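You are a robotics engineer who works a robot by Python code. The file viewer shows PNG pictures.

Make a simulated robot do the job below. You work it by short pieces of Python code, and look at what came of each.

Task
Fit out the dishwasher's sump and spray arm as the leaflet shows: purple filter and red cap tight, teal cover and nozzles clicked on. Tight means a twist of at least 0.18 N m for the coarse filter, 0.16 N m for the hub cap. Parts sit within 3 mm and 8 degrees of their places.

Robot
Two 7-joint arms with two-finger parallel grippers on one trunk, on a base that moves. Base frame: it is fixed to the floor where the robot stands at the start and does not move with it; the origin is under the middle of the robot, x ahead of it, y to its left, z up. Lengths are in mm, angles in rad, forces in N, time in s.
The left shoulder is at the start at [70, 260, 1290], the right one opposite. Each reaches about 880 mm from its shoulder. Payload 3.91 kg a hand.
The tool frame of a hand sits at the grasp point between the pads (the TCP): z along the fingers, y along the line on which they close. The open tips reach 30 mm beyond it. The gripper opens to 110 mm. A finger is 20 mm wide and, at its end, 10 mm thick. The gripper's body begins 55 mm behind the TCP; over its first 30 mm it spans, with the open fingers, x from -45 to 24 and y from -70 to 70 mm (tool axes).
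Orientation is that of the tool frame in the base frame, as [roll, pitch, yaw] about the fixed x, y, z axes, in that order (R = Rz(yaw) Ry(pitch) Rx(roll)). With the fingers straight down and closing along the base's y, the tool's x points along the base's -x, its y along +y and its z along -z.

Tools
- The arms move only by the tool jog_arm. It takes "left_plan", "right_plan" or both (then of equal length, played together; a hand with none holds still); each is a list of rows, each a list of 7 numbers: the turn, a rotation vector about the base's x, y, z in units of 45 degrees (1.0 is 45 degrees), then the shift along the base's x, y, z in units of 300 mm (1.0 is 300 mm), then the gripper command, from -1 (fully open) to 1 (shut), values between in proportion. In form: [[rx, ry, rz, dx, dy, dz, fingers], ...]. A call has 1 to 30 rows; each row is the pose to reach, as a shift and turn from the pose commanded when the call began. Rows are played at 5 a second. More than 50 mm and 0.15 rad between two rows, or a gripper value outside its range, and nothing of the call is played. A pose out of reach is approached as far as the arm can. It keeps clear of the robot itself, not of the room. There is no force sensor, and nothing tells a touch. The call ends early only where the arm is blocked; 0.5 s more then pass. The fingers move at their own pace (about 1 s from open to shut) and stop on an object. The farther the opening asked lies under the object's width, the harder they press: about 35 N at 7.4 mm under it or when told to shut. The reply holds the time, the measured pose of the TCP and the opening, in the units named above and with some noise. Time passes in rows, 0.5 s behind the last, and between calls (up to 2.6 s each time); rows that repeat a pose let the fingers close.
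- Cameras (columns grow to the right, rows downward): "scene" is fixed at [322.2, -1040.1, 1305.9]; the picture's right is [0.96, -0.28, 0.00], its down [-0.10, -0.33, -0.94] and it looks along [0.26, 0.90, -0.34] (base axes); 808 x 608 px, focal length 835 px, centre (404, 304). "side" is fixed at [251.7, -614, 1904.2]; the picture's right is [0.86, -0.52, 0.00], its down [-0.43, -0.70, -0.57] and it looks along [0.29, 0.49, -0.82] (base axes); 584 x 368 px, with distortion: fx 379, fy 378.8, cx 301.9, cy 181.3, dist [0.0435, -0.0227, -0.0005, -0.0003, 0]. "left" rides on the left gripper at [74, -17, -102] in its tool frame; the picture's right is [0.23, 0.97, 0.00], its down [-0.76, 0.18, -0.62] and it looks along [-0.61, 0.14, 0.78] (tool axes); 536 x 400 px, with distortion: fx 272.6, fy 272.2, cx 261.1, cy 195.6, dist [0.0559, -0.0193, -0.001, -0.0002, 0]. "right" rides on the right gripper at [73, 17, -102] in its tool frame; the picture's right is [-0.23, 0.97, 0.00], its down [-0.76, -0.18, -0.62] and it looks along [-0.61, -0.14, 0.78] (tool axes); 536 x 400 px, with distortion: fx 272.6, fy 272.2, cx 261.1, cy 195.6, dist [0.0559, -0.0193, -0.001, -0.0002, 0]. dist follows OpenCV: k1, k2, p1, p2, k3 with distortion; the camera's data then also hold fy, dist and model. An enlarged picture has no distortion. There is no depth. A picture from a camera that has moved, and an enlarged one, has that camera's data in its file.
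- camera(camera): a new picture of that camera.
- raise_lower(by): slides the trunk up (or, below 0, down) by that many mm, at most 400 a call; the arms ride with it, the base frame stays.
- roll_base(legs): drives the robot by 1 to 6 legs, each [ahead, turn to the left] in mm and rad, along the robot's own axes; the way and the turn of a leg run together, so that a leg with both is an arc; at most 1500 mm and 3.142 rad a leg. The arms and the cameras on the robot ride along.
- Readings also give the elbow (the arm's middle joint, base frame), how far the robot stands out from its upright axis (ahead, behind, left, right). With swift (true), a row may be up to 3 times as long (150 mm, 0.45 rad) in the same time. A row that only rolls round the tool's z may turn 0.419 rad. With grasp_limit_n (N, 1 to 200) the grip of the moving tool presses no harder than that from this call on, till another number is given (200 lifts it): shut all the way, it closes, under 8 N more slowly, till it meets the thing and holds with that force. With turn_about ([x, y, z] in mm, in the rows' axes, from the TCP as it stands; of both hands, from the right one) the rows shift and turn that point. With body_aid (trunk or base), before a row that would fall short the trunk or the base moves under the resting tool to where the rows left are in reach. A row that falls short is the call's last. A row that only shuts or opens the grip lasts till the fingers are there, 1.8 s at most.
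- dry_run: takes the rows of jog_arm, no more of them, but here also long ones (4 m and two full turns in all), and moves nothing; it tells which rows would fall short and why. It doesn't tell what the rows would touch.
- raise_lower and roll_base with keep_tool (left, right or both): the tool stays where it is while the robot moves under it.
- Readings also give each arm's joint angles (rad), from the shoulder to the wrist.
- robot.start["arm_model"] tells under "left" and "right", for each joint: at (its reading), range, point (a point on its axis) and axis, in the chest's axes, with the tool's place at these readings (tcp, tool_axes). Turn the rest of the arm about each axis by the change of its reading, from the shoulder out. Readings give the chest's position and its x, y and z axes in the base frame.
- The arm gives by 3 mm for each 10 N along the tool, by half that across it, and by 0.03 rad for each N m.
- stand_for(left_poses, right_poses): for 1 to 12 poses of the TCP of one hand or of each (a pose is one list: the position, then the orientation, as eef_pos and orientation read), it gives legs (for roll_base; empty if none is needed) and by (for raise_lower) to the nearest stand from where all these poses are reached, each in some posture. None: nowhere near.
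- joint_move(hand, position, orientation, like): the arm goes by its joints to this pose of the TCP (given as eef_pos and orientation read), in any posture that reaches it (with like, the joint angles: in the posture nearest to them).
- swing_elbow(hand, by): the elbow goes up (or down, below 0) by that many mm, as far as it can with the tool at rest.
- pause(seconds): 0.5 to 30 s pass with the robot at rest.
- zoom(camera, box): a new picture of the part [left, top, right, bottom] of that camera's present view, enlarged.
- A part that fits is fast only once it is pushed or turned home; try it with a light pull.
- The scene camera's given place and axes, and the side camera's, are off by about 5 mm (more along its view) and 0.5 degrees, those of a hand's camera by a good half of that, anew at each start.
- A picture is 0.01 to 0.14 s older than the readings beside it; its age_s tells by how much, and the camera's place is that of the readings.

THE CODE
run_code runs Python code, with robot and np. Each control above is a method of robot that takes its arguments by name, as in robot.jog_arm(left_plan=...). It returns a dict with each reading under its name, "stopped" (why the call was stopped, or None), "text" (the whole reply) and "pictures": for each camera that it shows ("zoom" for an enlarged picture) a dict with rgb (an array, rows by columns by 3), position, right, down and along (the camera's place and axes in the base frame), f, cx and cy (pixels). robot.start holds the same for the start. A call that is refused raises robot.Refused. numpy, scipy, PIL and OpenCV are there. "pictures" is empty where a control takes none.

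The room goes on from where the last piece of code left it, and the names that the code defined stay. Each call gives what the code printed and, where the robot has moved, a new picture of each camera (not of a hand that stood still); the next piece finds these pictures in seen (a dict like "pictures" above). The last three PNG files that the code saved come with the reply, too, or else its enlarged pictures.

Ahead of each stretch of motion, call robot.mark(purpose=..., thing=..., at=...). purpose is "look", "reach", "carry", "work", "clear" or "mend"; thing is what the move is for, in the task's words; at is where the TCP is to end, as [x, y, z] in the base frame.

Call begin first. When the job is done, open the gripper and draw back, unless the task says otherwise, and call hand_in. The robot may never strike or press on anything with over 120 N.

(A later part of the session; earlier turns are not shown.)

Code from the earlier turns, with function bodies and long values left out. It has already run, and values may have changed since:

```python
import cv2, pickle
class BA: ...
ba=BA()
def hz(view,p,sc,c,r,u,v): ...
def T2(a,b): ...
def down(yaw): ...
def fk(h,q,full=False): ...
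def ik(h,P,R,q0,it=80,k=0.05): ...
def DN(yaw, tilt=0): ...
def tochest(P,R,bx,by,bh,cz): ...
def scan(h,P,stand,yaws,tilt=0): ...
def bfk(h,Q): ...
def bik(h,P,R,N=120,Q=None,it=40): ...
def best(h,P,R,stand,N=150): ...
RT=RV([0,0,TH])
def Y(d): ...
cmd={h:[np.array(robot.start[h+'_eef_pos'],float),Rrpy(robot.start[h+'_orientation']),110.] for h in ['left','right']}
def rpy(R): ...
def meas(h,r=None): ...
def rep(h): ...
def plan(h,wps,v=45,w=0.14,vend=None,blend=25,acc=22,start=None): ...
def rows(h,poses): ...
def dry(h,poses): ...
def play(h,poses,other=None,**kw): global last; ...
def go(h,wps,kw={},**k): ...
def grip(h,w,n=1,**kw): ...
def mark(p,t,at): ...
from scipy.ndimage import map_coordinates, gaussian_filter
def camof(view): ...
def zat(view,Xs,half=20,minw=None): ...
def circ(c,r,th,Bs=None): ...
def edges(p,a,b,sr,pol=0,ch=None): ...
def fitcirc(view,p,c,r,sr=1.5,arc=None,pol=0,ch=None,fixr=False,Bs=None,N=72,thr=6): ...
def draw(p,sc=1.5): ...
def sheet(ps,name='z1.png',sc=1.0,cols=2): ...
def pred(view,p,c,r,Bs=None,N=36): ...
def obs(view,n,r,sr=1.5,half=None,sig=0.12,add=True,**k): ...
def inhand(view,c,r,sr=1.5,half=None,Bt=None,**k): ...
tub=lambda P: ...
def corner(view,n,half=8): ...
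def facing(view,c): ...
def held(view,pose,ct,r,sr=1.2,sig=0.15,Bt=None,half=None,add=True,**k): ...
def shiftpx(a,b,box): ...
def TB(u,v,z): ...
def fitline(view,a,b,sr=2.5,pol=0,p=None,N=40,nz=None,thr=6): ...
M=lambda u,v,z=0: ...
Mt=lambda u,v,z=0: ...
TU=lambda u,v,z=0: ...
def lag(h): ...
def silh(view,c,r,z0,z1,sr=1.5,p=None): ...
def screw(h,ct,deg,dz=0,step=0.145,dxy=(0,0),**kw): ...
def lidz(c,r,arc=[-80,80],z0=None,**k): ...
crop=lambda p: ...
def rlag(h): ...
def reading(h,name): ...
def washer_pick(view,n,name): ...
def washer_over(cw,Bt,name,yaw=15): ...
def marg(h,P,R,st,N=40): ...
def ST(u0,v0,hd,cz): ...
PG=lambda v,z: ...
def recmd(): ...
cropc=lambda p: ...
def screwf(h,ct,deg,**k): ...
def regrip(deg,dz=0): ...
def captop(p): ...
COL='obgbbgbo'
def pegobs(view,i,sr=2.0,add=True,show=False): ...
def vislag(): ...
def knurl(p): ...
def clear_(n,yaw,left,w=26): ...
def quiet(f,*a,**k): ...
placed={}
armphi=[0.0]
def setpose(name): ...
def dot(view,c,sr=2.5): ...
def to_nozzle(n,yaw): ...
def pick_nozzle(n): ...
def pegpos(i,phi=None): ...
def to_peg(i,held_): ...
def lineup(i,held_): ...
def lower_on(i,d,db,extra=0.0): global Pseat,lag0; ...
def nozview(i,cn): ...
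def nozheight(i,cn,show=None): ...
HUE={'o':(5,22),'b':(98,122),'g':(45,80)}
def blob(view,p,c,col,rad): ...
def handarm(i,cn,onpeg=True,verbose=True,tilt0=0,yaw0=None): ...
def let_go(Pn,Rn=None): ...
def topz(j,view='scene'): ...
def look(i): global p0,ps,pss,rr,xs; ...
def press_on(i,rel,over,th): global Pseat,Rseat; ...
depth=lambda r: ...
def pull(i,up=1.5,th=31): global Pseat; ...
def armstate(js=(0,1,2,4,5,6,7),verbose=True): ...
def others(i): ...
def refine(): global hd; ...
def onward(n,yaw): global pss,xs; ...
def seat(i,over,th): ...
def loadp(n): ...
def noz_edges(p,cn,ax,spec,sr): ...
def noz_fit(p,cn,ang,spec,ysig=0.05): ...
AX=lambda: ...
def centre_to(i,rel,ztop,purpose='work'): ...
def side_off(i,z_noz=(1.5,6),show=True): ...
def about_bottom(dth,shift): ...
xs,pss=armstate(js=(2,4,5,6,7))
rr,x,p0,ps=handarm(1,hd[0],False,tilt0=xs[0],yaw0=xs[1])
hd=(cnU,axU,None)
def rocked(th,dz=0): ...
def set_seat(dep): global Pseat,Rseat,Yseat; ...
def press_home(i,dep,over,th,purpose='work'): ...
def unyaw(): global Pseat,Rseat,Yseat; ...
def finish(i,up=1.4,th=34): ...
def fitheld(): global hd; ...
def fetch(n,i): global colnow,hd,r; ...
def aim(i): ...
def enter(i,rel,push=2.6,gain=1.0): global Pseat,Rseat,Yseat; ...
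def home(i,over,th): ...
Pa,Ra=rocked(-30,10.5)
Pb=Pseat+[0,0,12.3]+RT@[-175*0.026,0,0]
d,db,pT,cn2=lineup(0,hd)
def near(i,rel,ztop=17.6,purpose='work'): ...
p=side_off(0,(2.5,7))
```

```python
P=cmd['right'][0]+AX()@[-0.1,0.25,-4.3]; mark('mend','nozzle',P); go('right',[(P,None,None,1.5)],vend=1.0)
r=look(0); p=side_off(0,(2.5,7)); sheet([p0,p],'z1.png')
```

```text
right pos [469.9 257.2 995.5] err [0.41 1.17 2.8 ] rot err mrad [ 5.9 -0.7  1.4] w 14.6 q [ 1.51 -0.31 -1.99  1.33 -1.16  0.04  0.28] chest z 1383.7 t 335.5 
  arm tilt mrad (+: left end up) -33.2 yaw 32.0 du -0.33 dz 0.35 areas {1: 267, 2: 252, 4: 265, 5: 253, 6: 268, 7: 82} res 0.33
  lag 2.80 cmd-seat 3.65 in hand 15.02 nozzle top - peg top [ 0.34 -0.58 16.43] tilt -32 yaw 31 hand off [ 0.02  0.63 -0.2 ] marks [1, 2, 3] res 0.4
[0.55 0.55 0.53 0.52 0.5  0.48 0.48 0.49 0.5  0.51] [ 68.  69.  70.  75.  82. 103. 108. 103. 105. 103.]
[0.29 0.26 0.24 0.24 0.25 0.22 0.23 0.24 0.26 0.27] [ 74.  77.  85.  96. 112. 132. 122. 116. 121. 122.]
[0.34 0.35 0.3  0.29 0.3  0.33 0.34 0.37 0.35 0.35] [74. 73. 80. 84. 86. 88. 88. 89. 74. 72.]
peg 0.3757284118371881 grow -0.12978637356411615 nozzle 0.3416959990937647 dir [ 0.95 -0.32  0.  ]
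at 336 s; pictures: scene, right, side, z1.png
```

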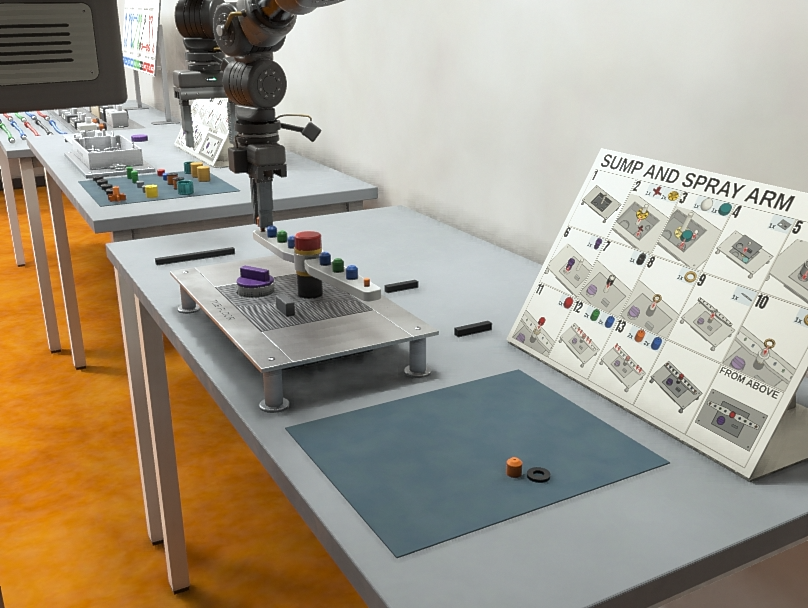

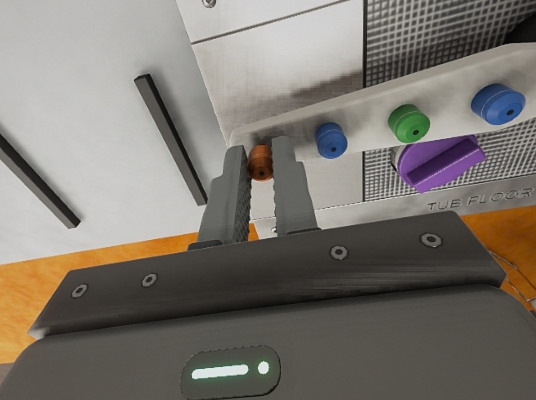

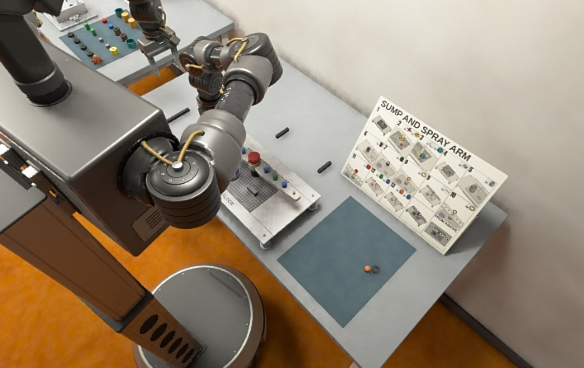

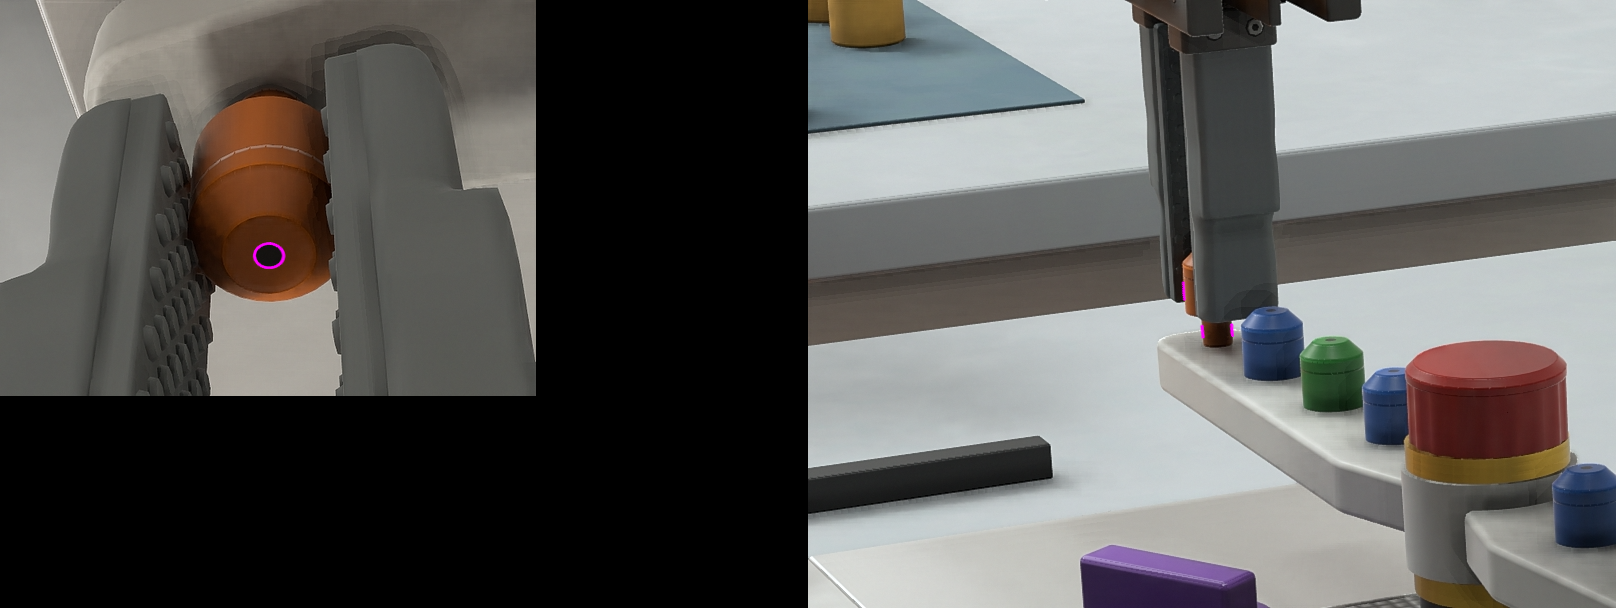

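```python
hd=(hd[0],np.array([0,0,-1.]),None)
P1,R1=about_bottom(-34,[0,0.1,-1.0]); P2=P1+AX()@[0,-0.07,-2.0]
mark('mend','nozzle',P2); go('right',[(P1,R1,None,2),(P2,None,None,1.2)],blend=0.5,vend=1)
r=look(0); c,a,p=fitheld(); sheet([p,zat('scene',pegpos(0),22)],'z1.png')
```

```text
right pos [468.8 258.4 992.5] err [-0.41  1.28  2.82] rot err mrad [3.3 0.8 1.3] w 14.6 q [ 1.51 -0.35 -2.    1.28 -1.19  0.07  0.27] chest z 1383.7 t 337.2 
  arm tilt mrad (+: left end up) -35.3 yaw 30.8 du -0.33 dz 0.36 areas {1: 266, 2: 253, 4: 259, 5: 257, 6: 268, 7: 82} res 0.35
  lag 2.82 cmd-seat 0.64 in hand 15.02 nozzle top - peg top [ 0.37  0.02 14.72] tilt -36 yaw 31 hand off [0.48 0.55 0.32] marks [1, 2, 3] res 0.4
  dot [-2.2  -0.25 16.11] tilt deg 0.83 side -0.09 bottom [-2.45 -0.22 33.11] median px 0.05
at 337 s; pictures: scene, side, z1.png
```

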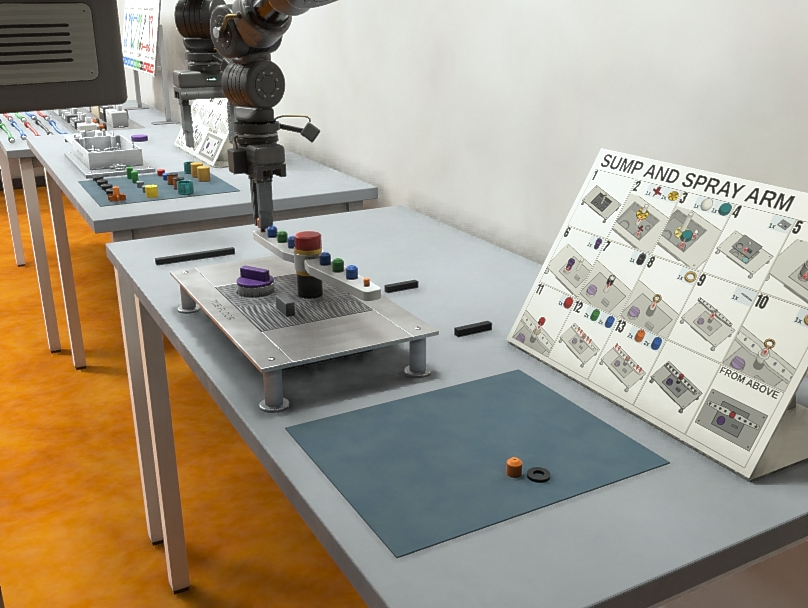

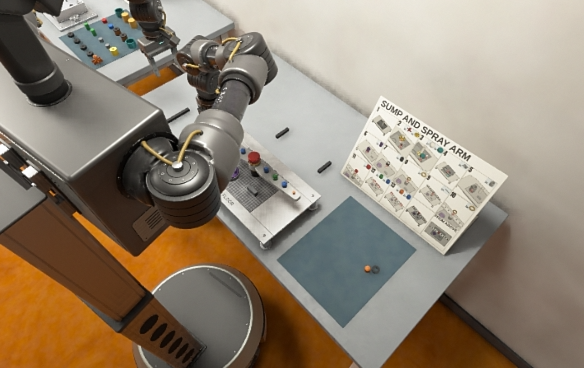

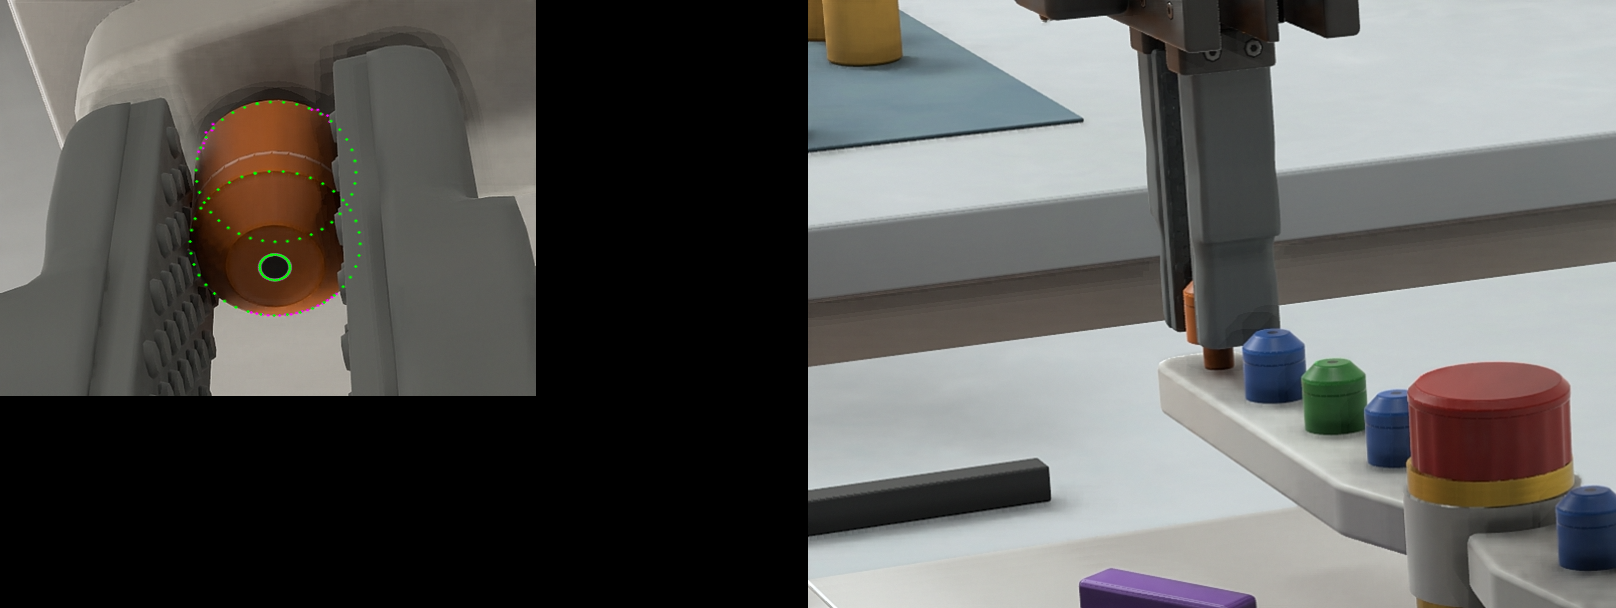

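```python
set_seat(depth(r)); okd=dry('right',plan('right',[rocked(-46,-2.6)]))
if okd and home(0,2.6,46) and finish(0,up=1.4,th=35): onward('o2',135)
```

```text
dry 2 every row is in reach
right pos [468.4 258.7 982.2] err [-0.83  1.65  4.2 ] rot err mrad [ 7.1 -4.2 -1.6] w 14.6 q [ 1.49 -0.36 -2.02  1.25 -1.19  0.06  0.26] chest z 1383.5 t 338.6 
  arm tilt mrad (+: left end up) -46.0 yaw 34.1 du -0.26 dz 0.40 areas {1: 268, 2: 249, 4: 257, 5: 255, 6: 269, 7: 81} res 0.34
  lag 4.20 cmd-seat -10.61 in hand 15.02 nozzle top - peg top [0.23 0.04 7.27] tilt -50 yaw 33 hand off [0.12 0.45 1.03] marks [1, 2] res 0.7
depth 6.9
right pos [475.5 255.8 997.4] err [-0.12  0.1   1.35] rot err mrad [-0.1  1.8  0.4] w 14.6 q [ 1.51 -0.28 -1.97  1.36 -1.15  0.02  0.3 ] chest z 1383.4 t 340.4 
  arm tilt mrad (+: left end up) 34.6 yaw -1.3 du -0.23 dz 0.32 areas {1: 274, 2: 256, 4: 271, 5: 257, 6: 272, 7: 83} res 0.35
  lag 1.35 cmd-seat 7.44 in hand 15.02 nozzle top - peg top [0.25 0.09 6.9 ] tilt 37 yaw -1 hand off [ 0.12  1.07 -0.15] marks [1] res 0.2
depth pressed 6.90 pulled 6.50
NOT CONFIRMED
at 340 s; pictures: scene, right, side, z1.png
```

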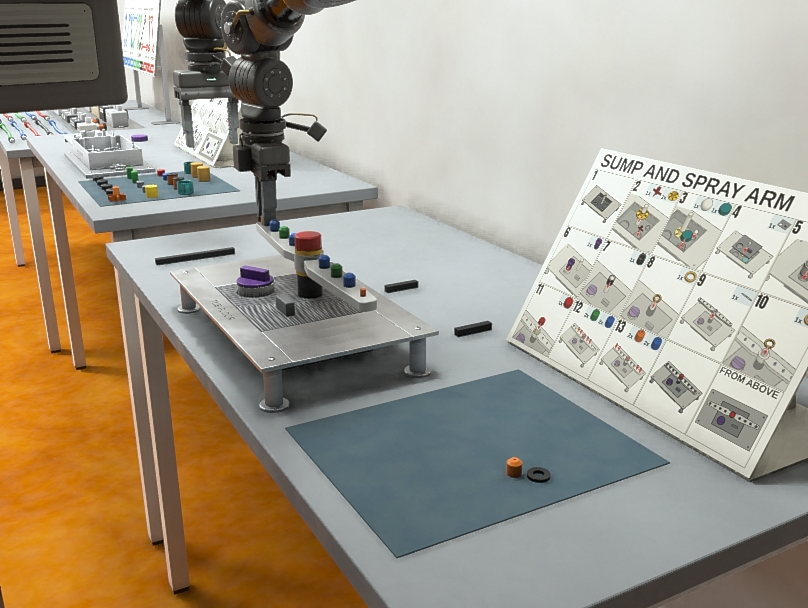

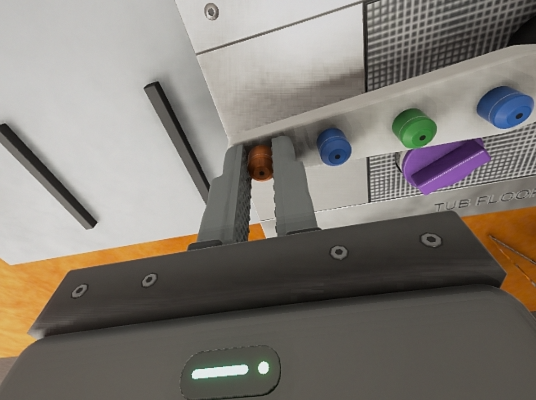

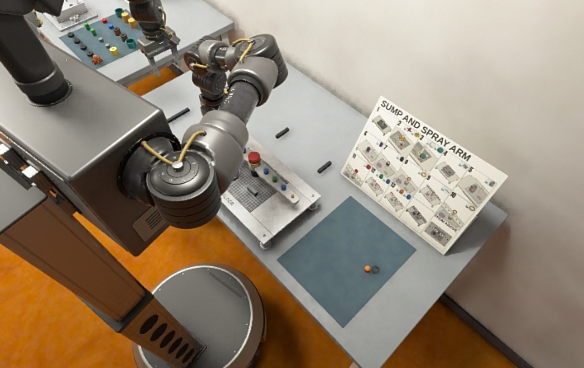

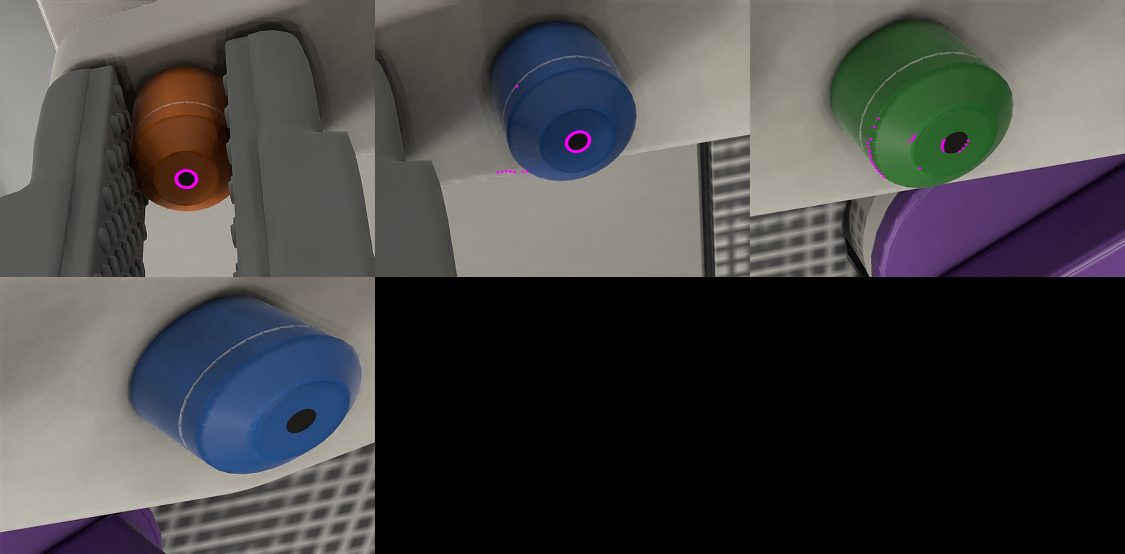

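```python
def dot(view,c,sr=2.5):
    p=zat(view,c,12); R,t=ba.cam(view); k=p['f']/((c-t)@R)[2]; uv=ba.proj(view,p,c)[0]
    g=p['rgb'].astype(np.float32).max(2); s=gaussian_filter(g,0.7*k)-gaussian_filter(g,2.0*k)
    yy,xx=np.mgrid[:g.shape[0],:g.shape[1]]; s[np.hypot(xx-uv[0],yy-uv[1])>3.2*k]=1e9; j,i=np.unravel_index(s.argmin(),s.shape)
    o,dd=ba.ray(view,p,i+.5,j+.5,1); c1=o+dd*(c[2]-o[2])/dd[2]
    for c0,sr_,pol in ((c1,0.8,1),(c,sr,1),(c,sr,0)):
        p.pop('marks',None); f=fitcirc(view,p,c0,1.39,sr_,pol=pol)
        if f is not None and f['inl']>=0.8 and abs(f['r']-1.39)<=0.15: return f,p
    return None,p
look(0); print(depth(rr)); sheet([p0]+ps,'z1.png',0.7,3)
```

```text
arm tilt mrad (+: left end up) 34.7 yaw -1.3 du -0.24 dz 0.33 areas {1: 273, 2: 255, 4: 271, 5: 255, 6: 273, 7: 83} res 0.29
  lag 1.35 cmd-seat 7.44 in hand 15.02 nozzle top - peg top [0.31 0.1  7.07] tilt 36 yaw -2 hand off [ 0.29  1.11 -0.18] marks [1, 2, 3] res 0.7
6.576477985745736
at 340 s; pictures: z1.png
```

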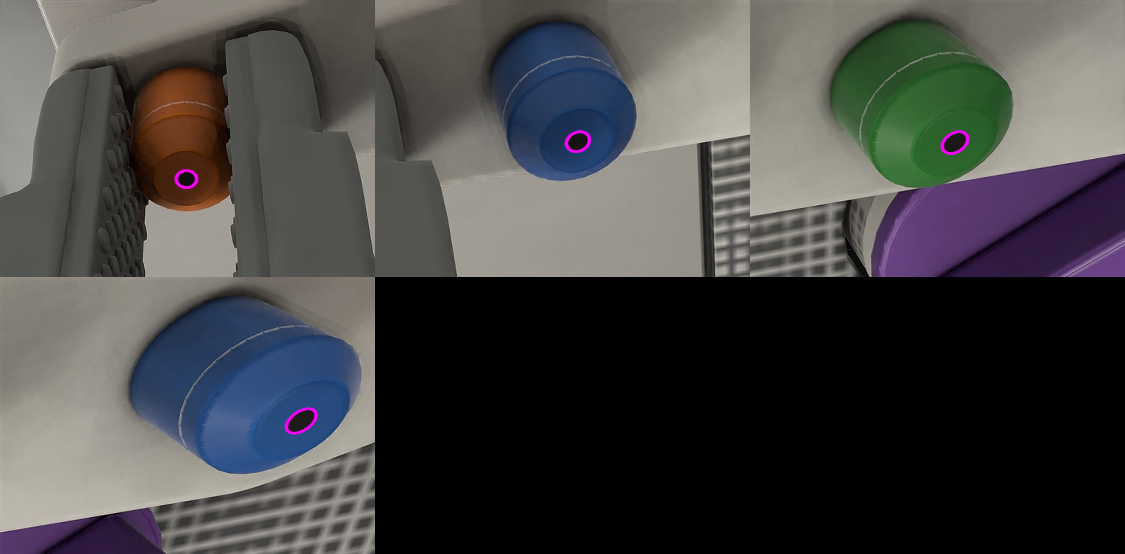

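```python
unyaw(); let_go(Pseat-[0,0,0.3],Rseat); placed[0]=975.4
onward('o2',135)
```

```text
right pos [474.2 256.7 989.1] err [-0.9  -0.32  0.79] rot err mrad [-0.1  2.  -2.6] w 23.6 q [ 1.5  -0.31 -1.99  1.31 -1.17  0.04  0.29] chest z 1383.4 t 341.8 
dry 19 every row is in reach
right pos [ 641.  -351.9  903.6] err [0.03 1.11 0.84] rot err mrad [3.3 0.3 0.8] w 25.2 q [ 1.35  1.24 -2.15  1.73 -0.78 -0.18 -0.16] chest z 1386.6 t 346.7 
  arm tilt mrad (+: left end up) 0.6 yaw 2.9 du -0.01 dz -0.15 areas {0: 279, 1: 264, 2: 259, 4: 272, 5: 263, 6: 272, 7: 82} res 0.09
[(np.float64(975.42), np.float64(0.12), 0.93, np.float64(1.35)), (np.float64(975.28), np.float64(0.15), 1.0, np.float64(1.36)), (np.float64(975.29), np.float64(0.26), 0.92, np.float64(1.47)), (np.float64(975.29), np.float64(0.27), 1.0, np.float64(1.34)), (np.float64(975.13), np.float64(0.34), 0.82, np.float64(1.51)), (np.float64(975.36), np.float64(0.12), 1.0, np.float64(1.32)), (np.float64(975.73), np.float64(0.15), 0.49, np.float64(1.67))]
[ 0.22 -0.48  0.  ]
at 347 s; pictures: scene, right, side, z1.png
```

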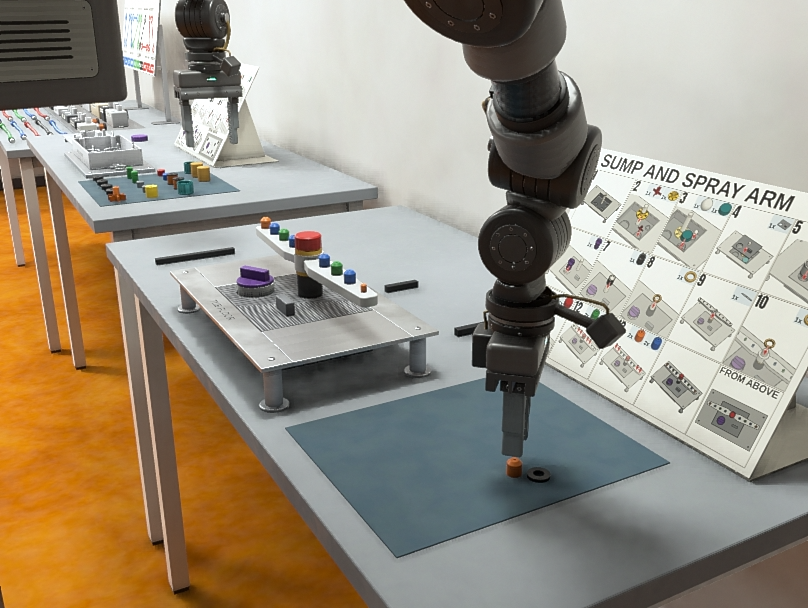

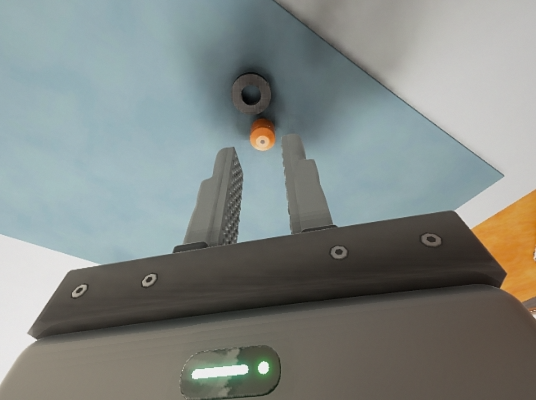

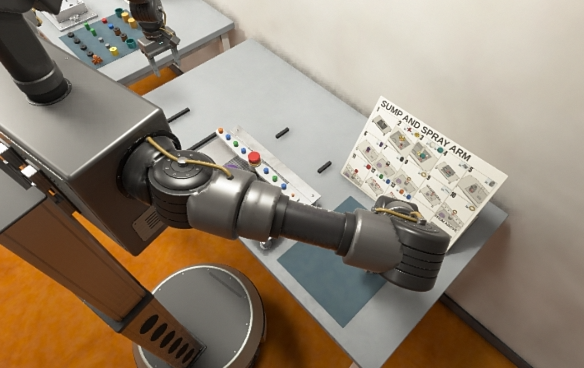

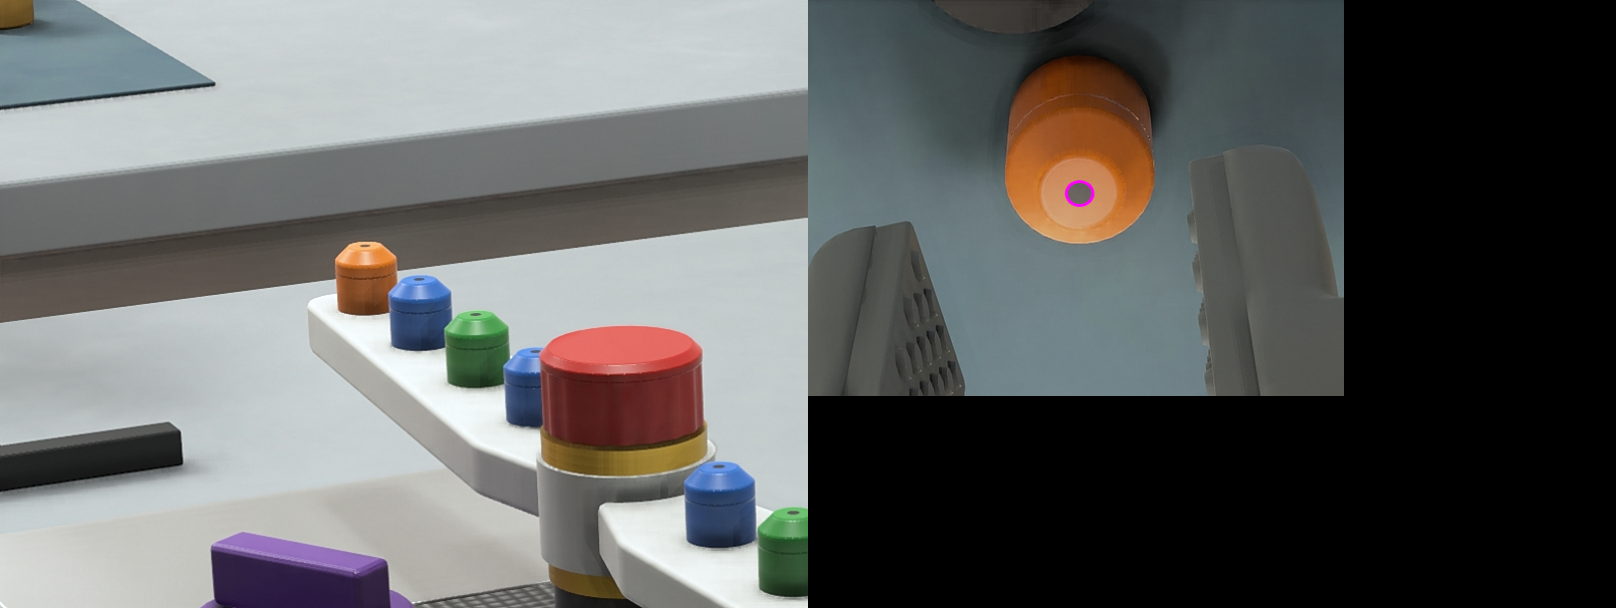

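```python
fetch('o2',7); p=side_off(7,(5,10)); sheet([p],'z2.png')
```

```text
o2 seen off [ 0.22 -0.48  0.  ]
right pos [ 640.4 -353.8  874.9] err [-0.79  0.59  2.32] rot err mrad [3.3 0.3 0.8] w 25.2 q [ 1.26  1.19 -2.16  1.65 -0.7  -0.17 -0.18] chest z 1386.6 t 347.8 
right pos [ 640.8 -353.5  874.7] err [-0.39  0.89  2.12] rot err mrad [3.3 0.3 0.8] w 14.8 q [ 1.26  1.19 -2.16  1.65 -0.7  -0.17 -0.18] chest z 1386.6 t 348.6 
in hand [-1.04 -0.12 16.37]
  dot [-1.05 -0.11 16.37] -> [-0.94 -0.08 16.21]
dry 16 every row is in reach
right pos [ 549.4  -84.5 1005.7] err [-0.8  -1.07  1.09] rot err mrad [ 1.3  1.3 -5.6] w 14.8 q [ 1.52  0.63 -2.02  2.22 -1.2  -0.31  0.16] chest z 1386.6 t 351.8 
  arm tilt mrad (+: left end up) 0.9 yaw 3.3 du 0.00 dz -0.15 areas {0: 280, 1: 265, 2: 257, 4: 273, 5: 261} res 0.09
  lag 1.09 cmd-seat 16.00 in hand 16.21 nozzle top - peg top [ 0.53  0.04 21.36] tilt 2 yaw -1 hand off [0.39 0.43 0.15] marks [4, 5, 6] res 0.8
marks [4, 5, 6] res 0.8 arm mrad 0.5 in hand [-0.97 -0.08 16.21] nozzle-peg (tub axes) [0.17 0.25 3.88] by peg foot [0.47 0.1  3.88]
  dot [-1.14 -0.13 16.53] tilt deg 0.34 side -0.04 bottom [-1.24 -0.12 33.53] median px 0.09
[0.14 0.14 0.13 0.13 0.12 0.12 0.12 0.13 0.17 0.18] [38. 38. 37. 36. 36. 36. 35. 33. 31. 31.]
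[-0.11 -0.11 -0.11 -0.11 -0.11 -0.11 -0.11 -0.11 -0.12 -0.12] [53. 55. 56. 56. 55. 52. 50. 48. 47. 47.]
[-1.24 -1.27 -1.26 -1.25 -1.25 -1.26 -1.15  0.1   0.1   0.11] [ 92.  87.  88.  93.  98. 106.  36.  75.  74.  73.]
peg 0.01129832554587068 grow -0.12023040665148838 nozzle -1.2425167751049213 dir [ 0.9  -0.44  0.  ]
at 352 s; pictures: scene, right, side, z1.png, z2.png
```

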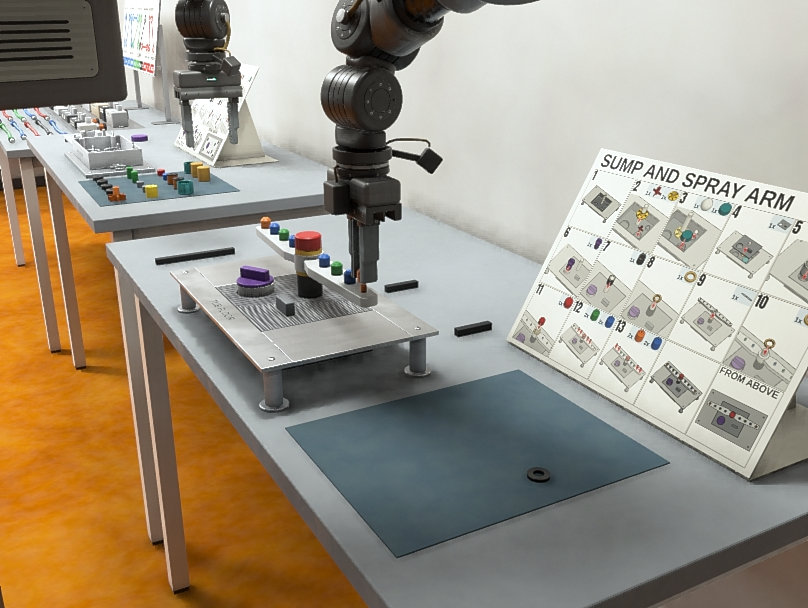

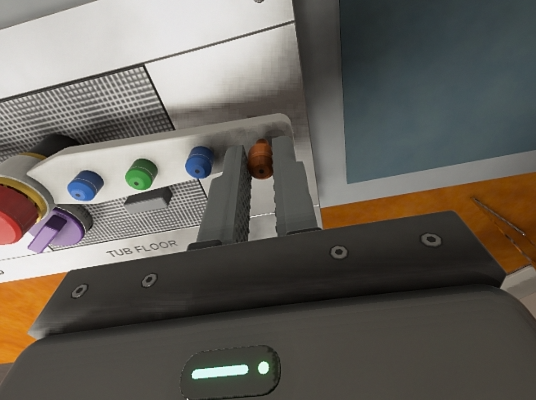

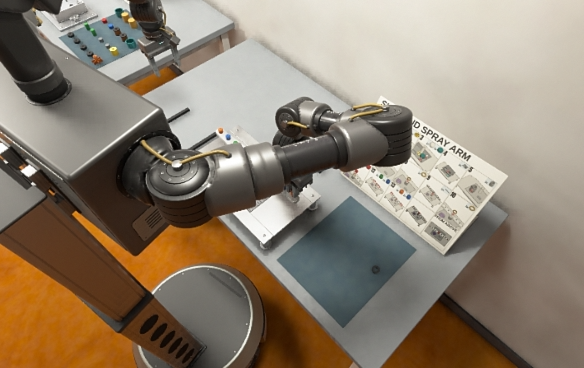

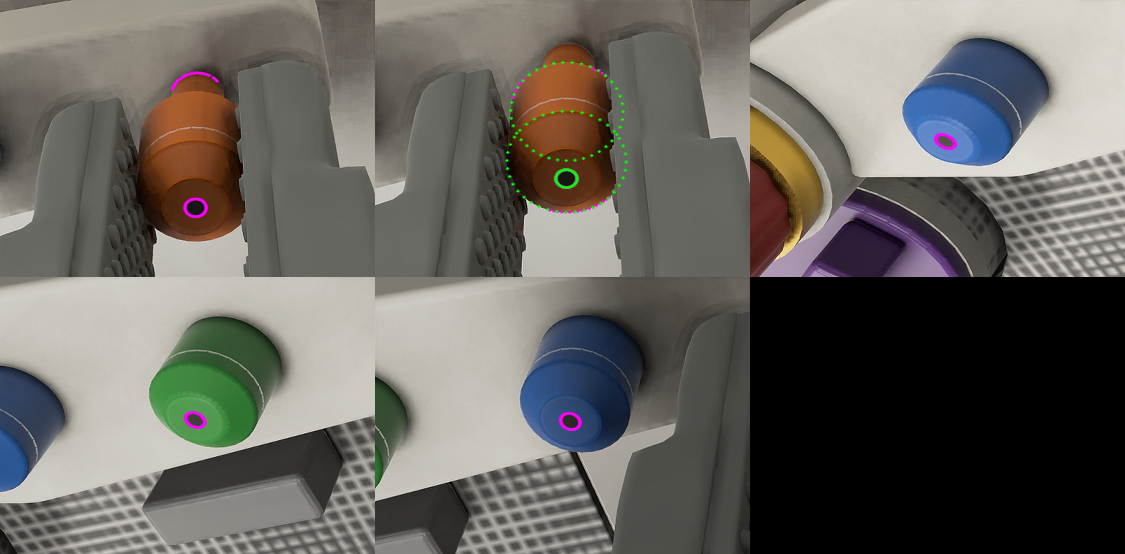

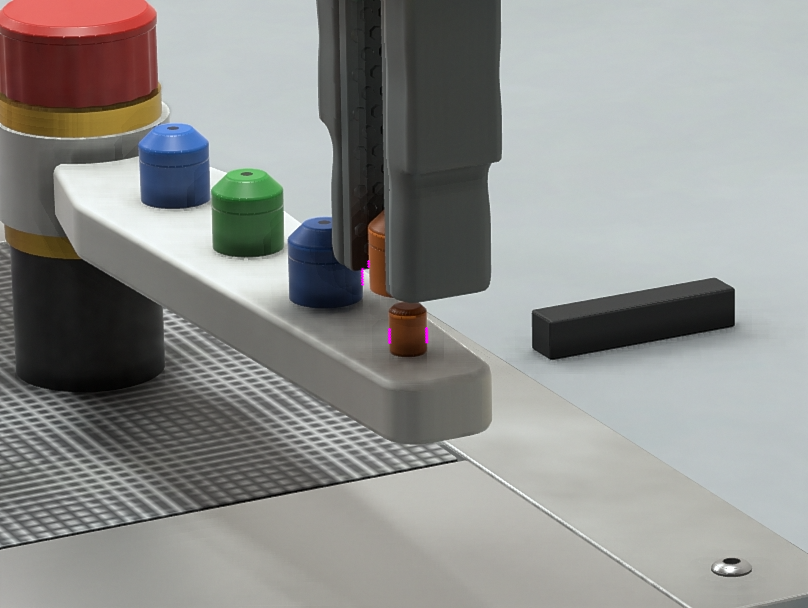

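```python
U0=0.0
near(7,np.array([0.3,0.1,21.1]),17.5); r=look(7); p=side_off(7,(7,11.5)); sheet([p0,p],'z1.png')
```

```text
right pos [ 550.9  -83.5 1002.5] err [0.92 0.28 1.49] rot err mrad [ 0.4  1.1 -1.6] w 14.8 q [ 1.51  0.63 -2.02  2.22 -1.2  -0.32  0.15] chest z 1386.6 t 353.1 
  arm tilt mrad (+: left end up) 0.9 yaw 3.3 du -0.00 dz -0.15 areas {0: 281, 1: 265, 2: 258, 4: 273, 5: 262} res 0.09
  lag 1.49 cmd-seat 12.40 in hand 16.21 nozzle top - peg top [-0.07  0.13 18.42] tilt 3 yaw 2 hand off [-0.29  0.29  0.36] marks [4, 5, 6] res 0.6
[0.15 0.15 0.15 0.13 0.13 0.14 0.14 0.16 0.16 0.17] [36. 37. 36. 36. 36. 37. 37. 34. 32. 32.]
[-0.11 -0.11 -0.11 -0.1  -0.1  -0.11 -0.11 -0.11 -0.12 -0.12] [45. 49. 53. 55. 57. 55. 52. 49. 48. 48.]
[-0.74 -0.73 -0.72 -0.7  -0.7  -0.7  -0.69 -0.67 -0.67 -0.66] [68. 70. 70. 63. 67. 72. 74. 69. 70. 72.]
peg 0.021586734133458615 grow -0.12833257014368227 nozzle -0.6962698230781424 dir [ 0.9  -0.44  0.  ]
at 353 s; pictures: scene, right, side, z1.png
```

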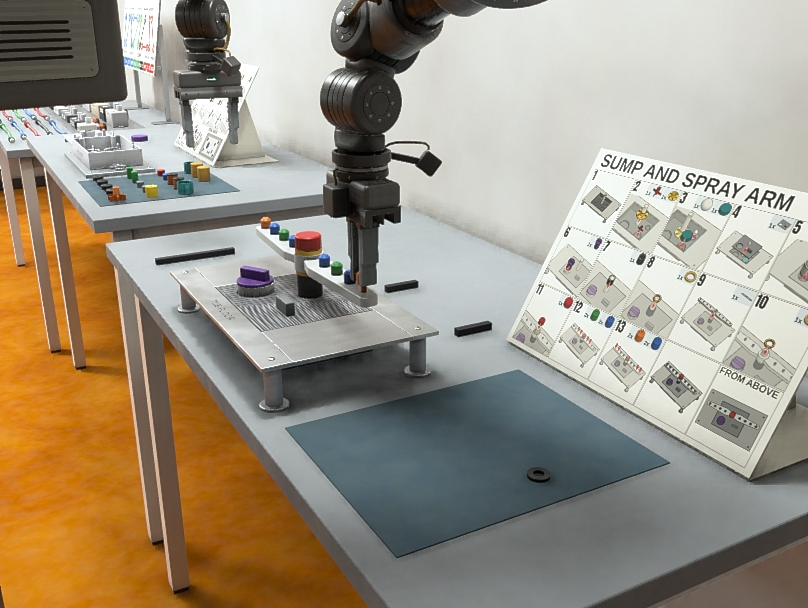

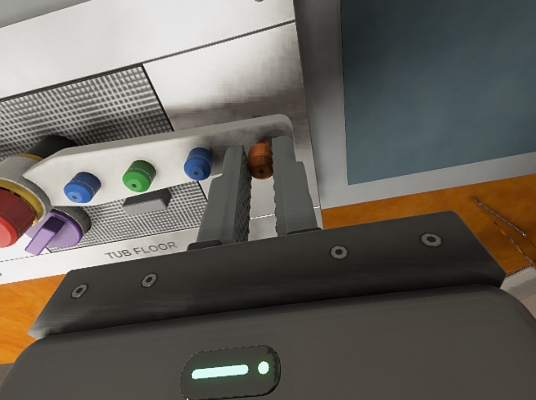

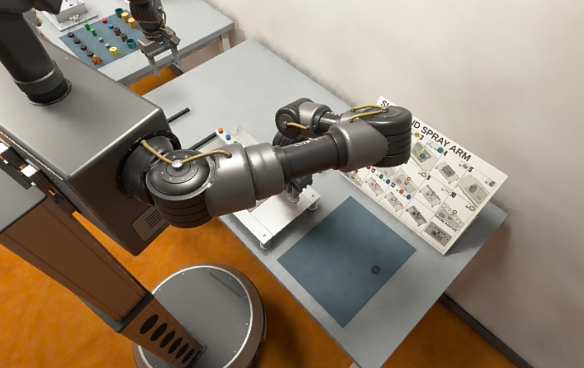

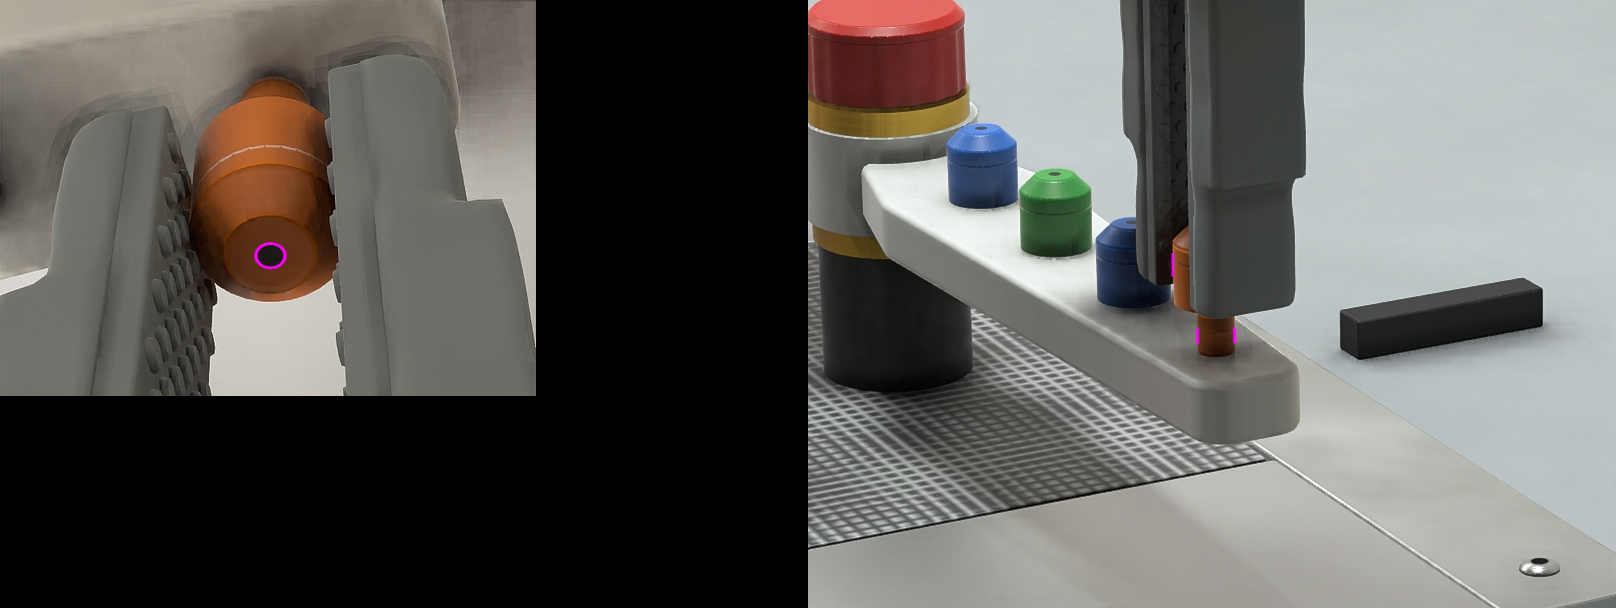

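```python
P=cmd['right'][0]+AX()@[0.55,-0.3,-0.9]; mark('work','nozzle',P); go('right',[(P,None,None,1.0)],vend=1.0)
r=look(7); p=side_off(7,(6.5,11)); sheet([p0,p],'z1.png')
```

```text
right pos [ 550.8  -84.3 1001. ] err [ 0.22 -0.34  0.89] rot err mrad [ 0.4  1.1 -1.6] w 14.8 q [ 1.51  0.63 -2.02  2.21 -1.2  -0.32  0.15] chest z 1386.6 t 353.7 
  arm tilt mrad (+: left end up) 3.1 yaw -12.8 du -2.44 dz -0.15 areas {0: 280, 1: 266, 2: 258, 4: 269, 5: 262} res 1.2
Traceback (most recent call last):
  File "code154", line 2, in <module>
    r=look(7); p=side_off(7,(6.5,11)); sheet([p0,p],'z1.png')
  File "code109", line 7, in look
    xs,pss=armstate(js=others(i)); rr,x,p0,ps=handarm(i,hd[0],False,tilt0=xs[0],yaw0=xs[1]); return rr
                                              ~~~~~~~^^^^^^^^^^^^^^^^^^^^^^^^^^^^^^^^^^^^^^
  File "code105", line 34, in handarm
    if verbose: print('  lag %.2f cmd-seat %.2f in hand %.2f'%(lag('right'),cmd['right'][0][2]-Pseat[2],cn[2]),'nozzle top - peg top',rel(x),'tilt %.0f yaw %.0f'%(x[6],x[7]),'hand off',RT.T@x[:3],'marks',[o[0] for o in O],'res',np.abs(so.fun[11:]).max().round(1))
                                                                                                                                                                                                                                    ~~~~~~~~~~~~~~~~~~~~~~~^^
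ValueError: zero-size array to reduction operation maximum which has no identity
at 354 s; pictures: scene, side, 1114_zoom.png, 1115_zoom.png, 1116_zoom.png
```

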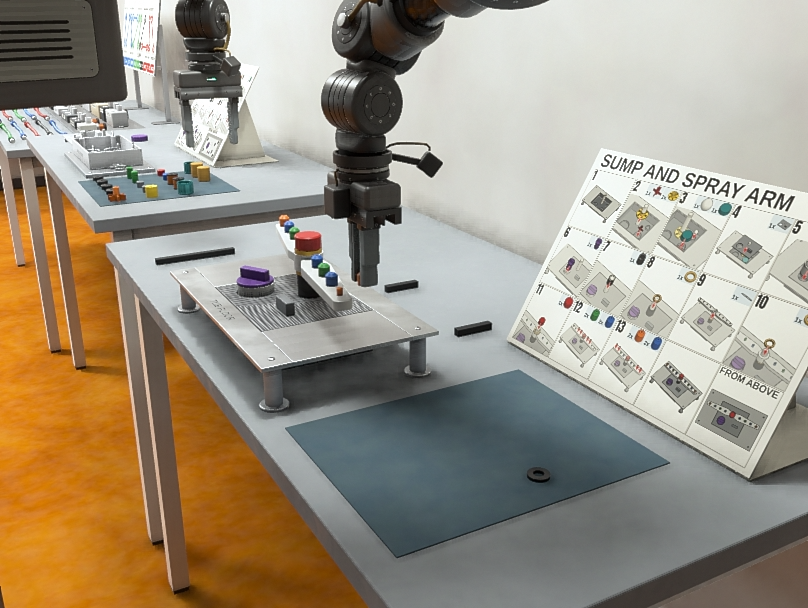

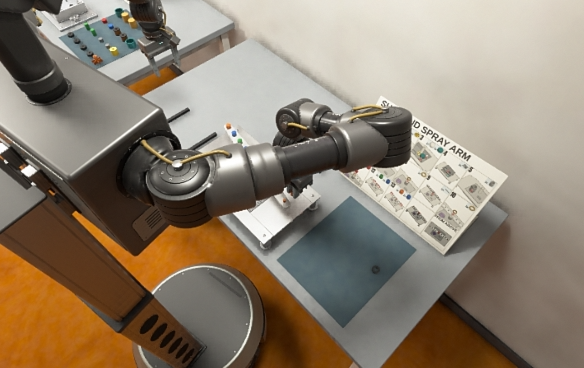

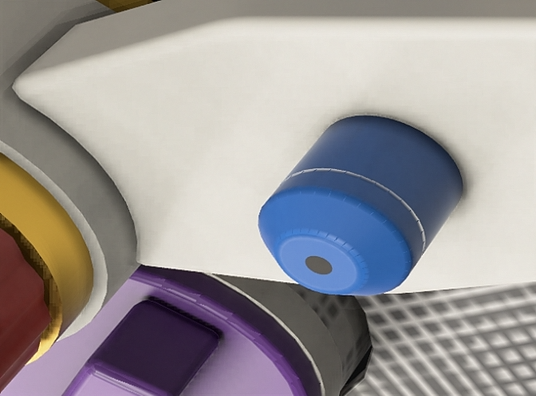

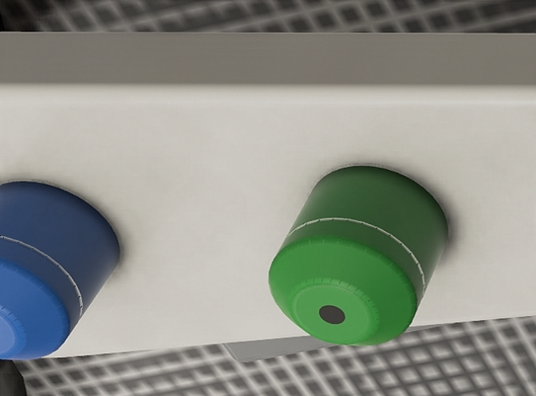

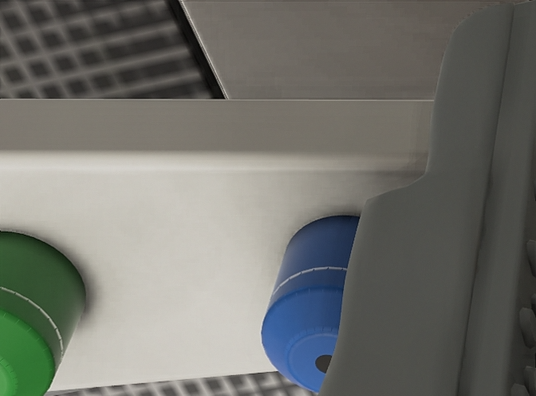

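```python
def armfind(verbose=True):
    p=zat('scene',np.array([pegpos(j,a) for j in (0,7) for a in (-0.4,0.1)]),30); best=None
    hsv=cv2.cvtColor(p['rgb'],cv2.COLOR_RGB2HSV); M={c:gaussian_filter(((hsv[...,0]>=lo)&(hsv[...,0]<=hi)&(hsv[...,1]>75)).astype(float),4) for c,(lo,hi) in HUE.items()}
    for a in np.arange(-0.7,0.7,0.004):
        s=0
        for j in (0,1,2,4,5,6,7):
            u,v=ba.proj('scene',p,pegpos(j,a)-[0,0,2 if j in placed else 5])[0].astype(int)
            if 0<=u<p['rgb'].shape[1] and 0<=v<p['rgb'].shape[0]: s+=M[COL[j]][v,u]
        if best is None or s>best[0]: best=(s,a)
    if verbose: print('arm angle',round(best[1],3),round(best[0],2))
    return best[1],p
a1,p=armfind(); a2,p2=armfind()
im=robot.camera(camera='right')['pictures']['right']; c,a,p3=fitheld()
sheet([p],'z1.png',1.3); sheet([im,p3],'z2.png',1.3)
```

```text
arm angle -0.168 6.9
arm angle -0.168 6.9
  dot [-1.16 -0.14 16.55] tilt deg 0.29 side -0.08 bottom [-1.25 -0.11 33.55] median px 0.07
at 354 s; pictures: z1.png, z2.png
```

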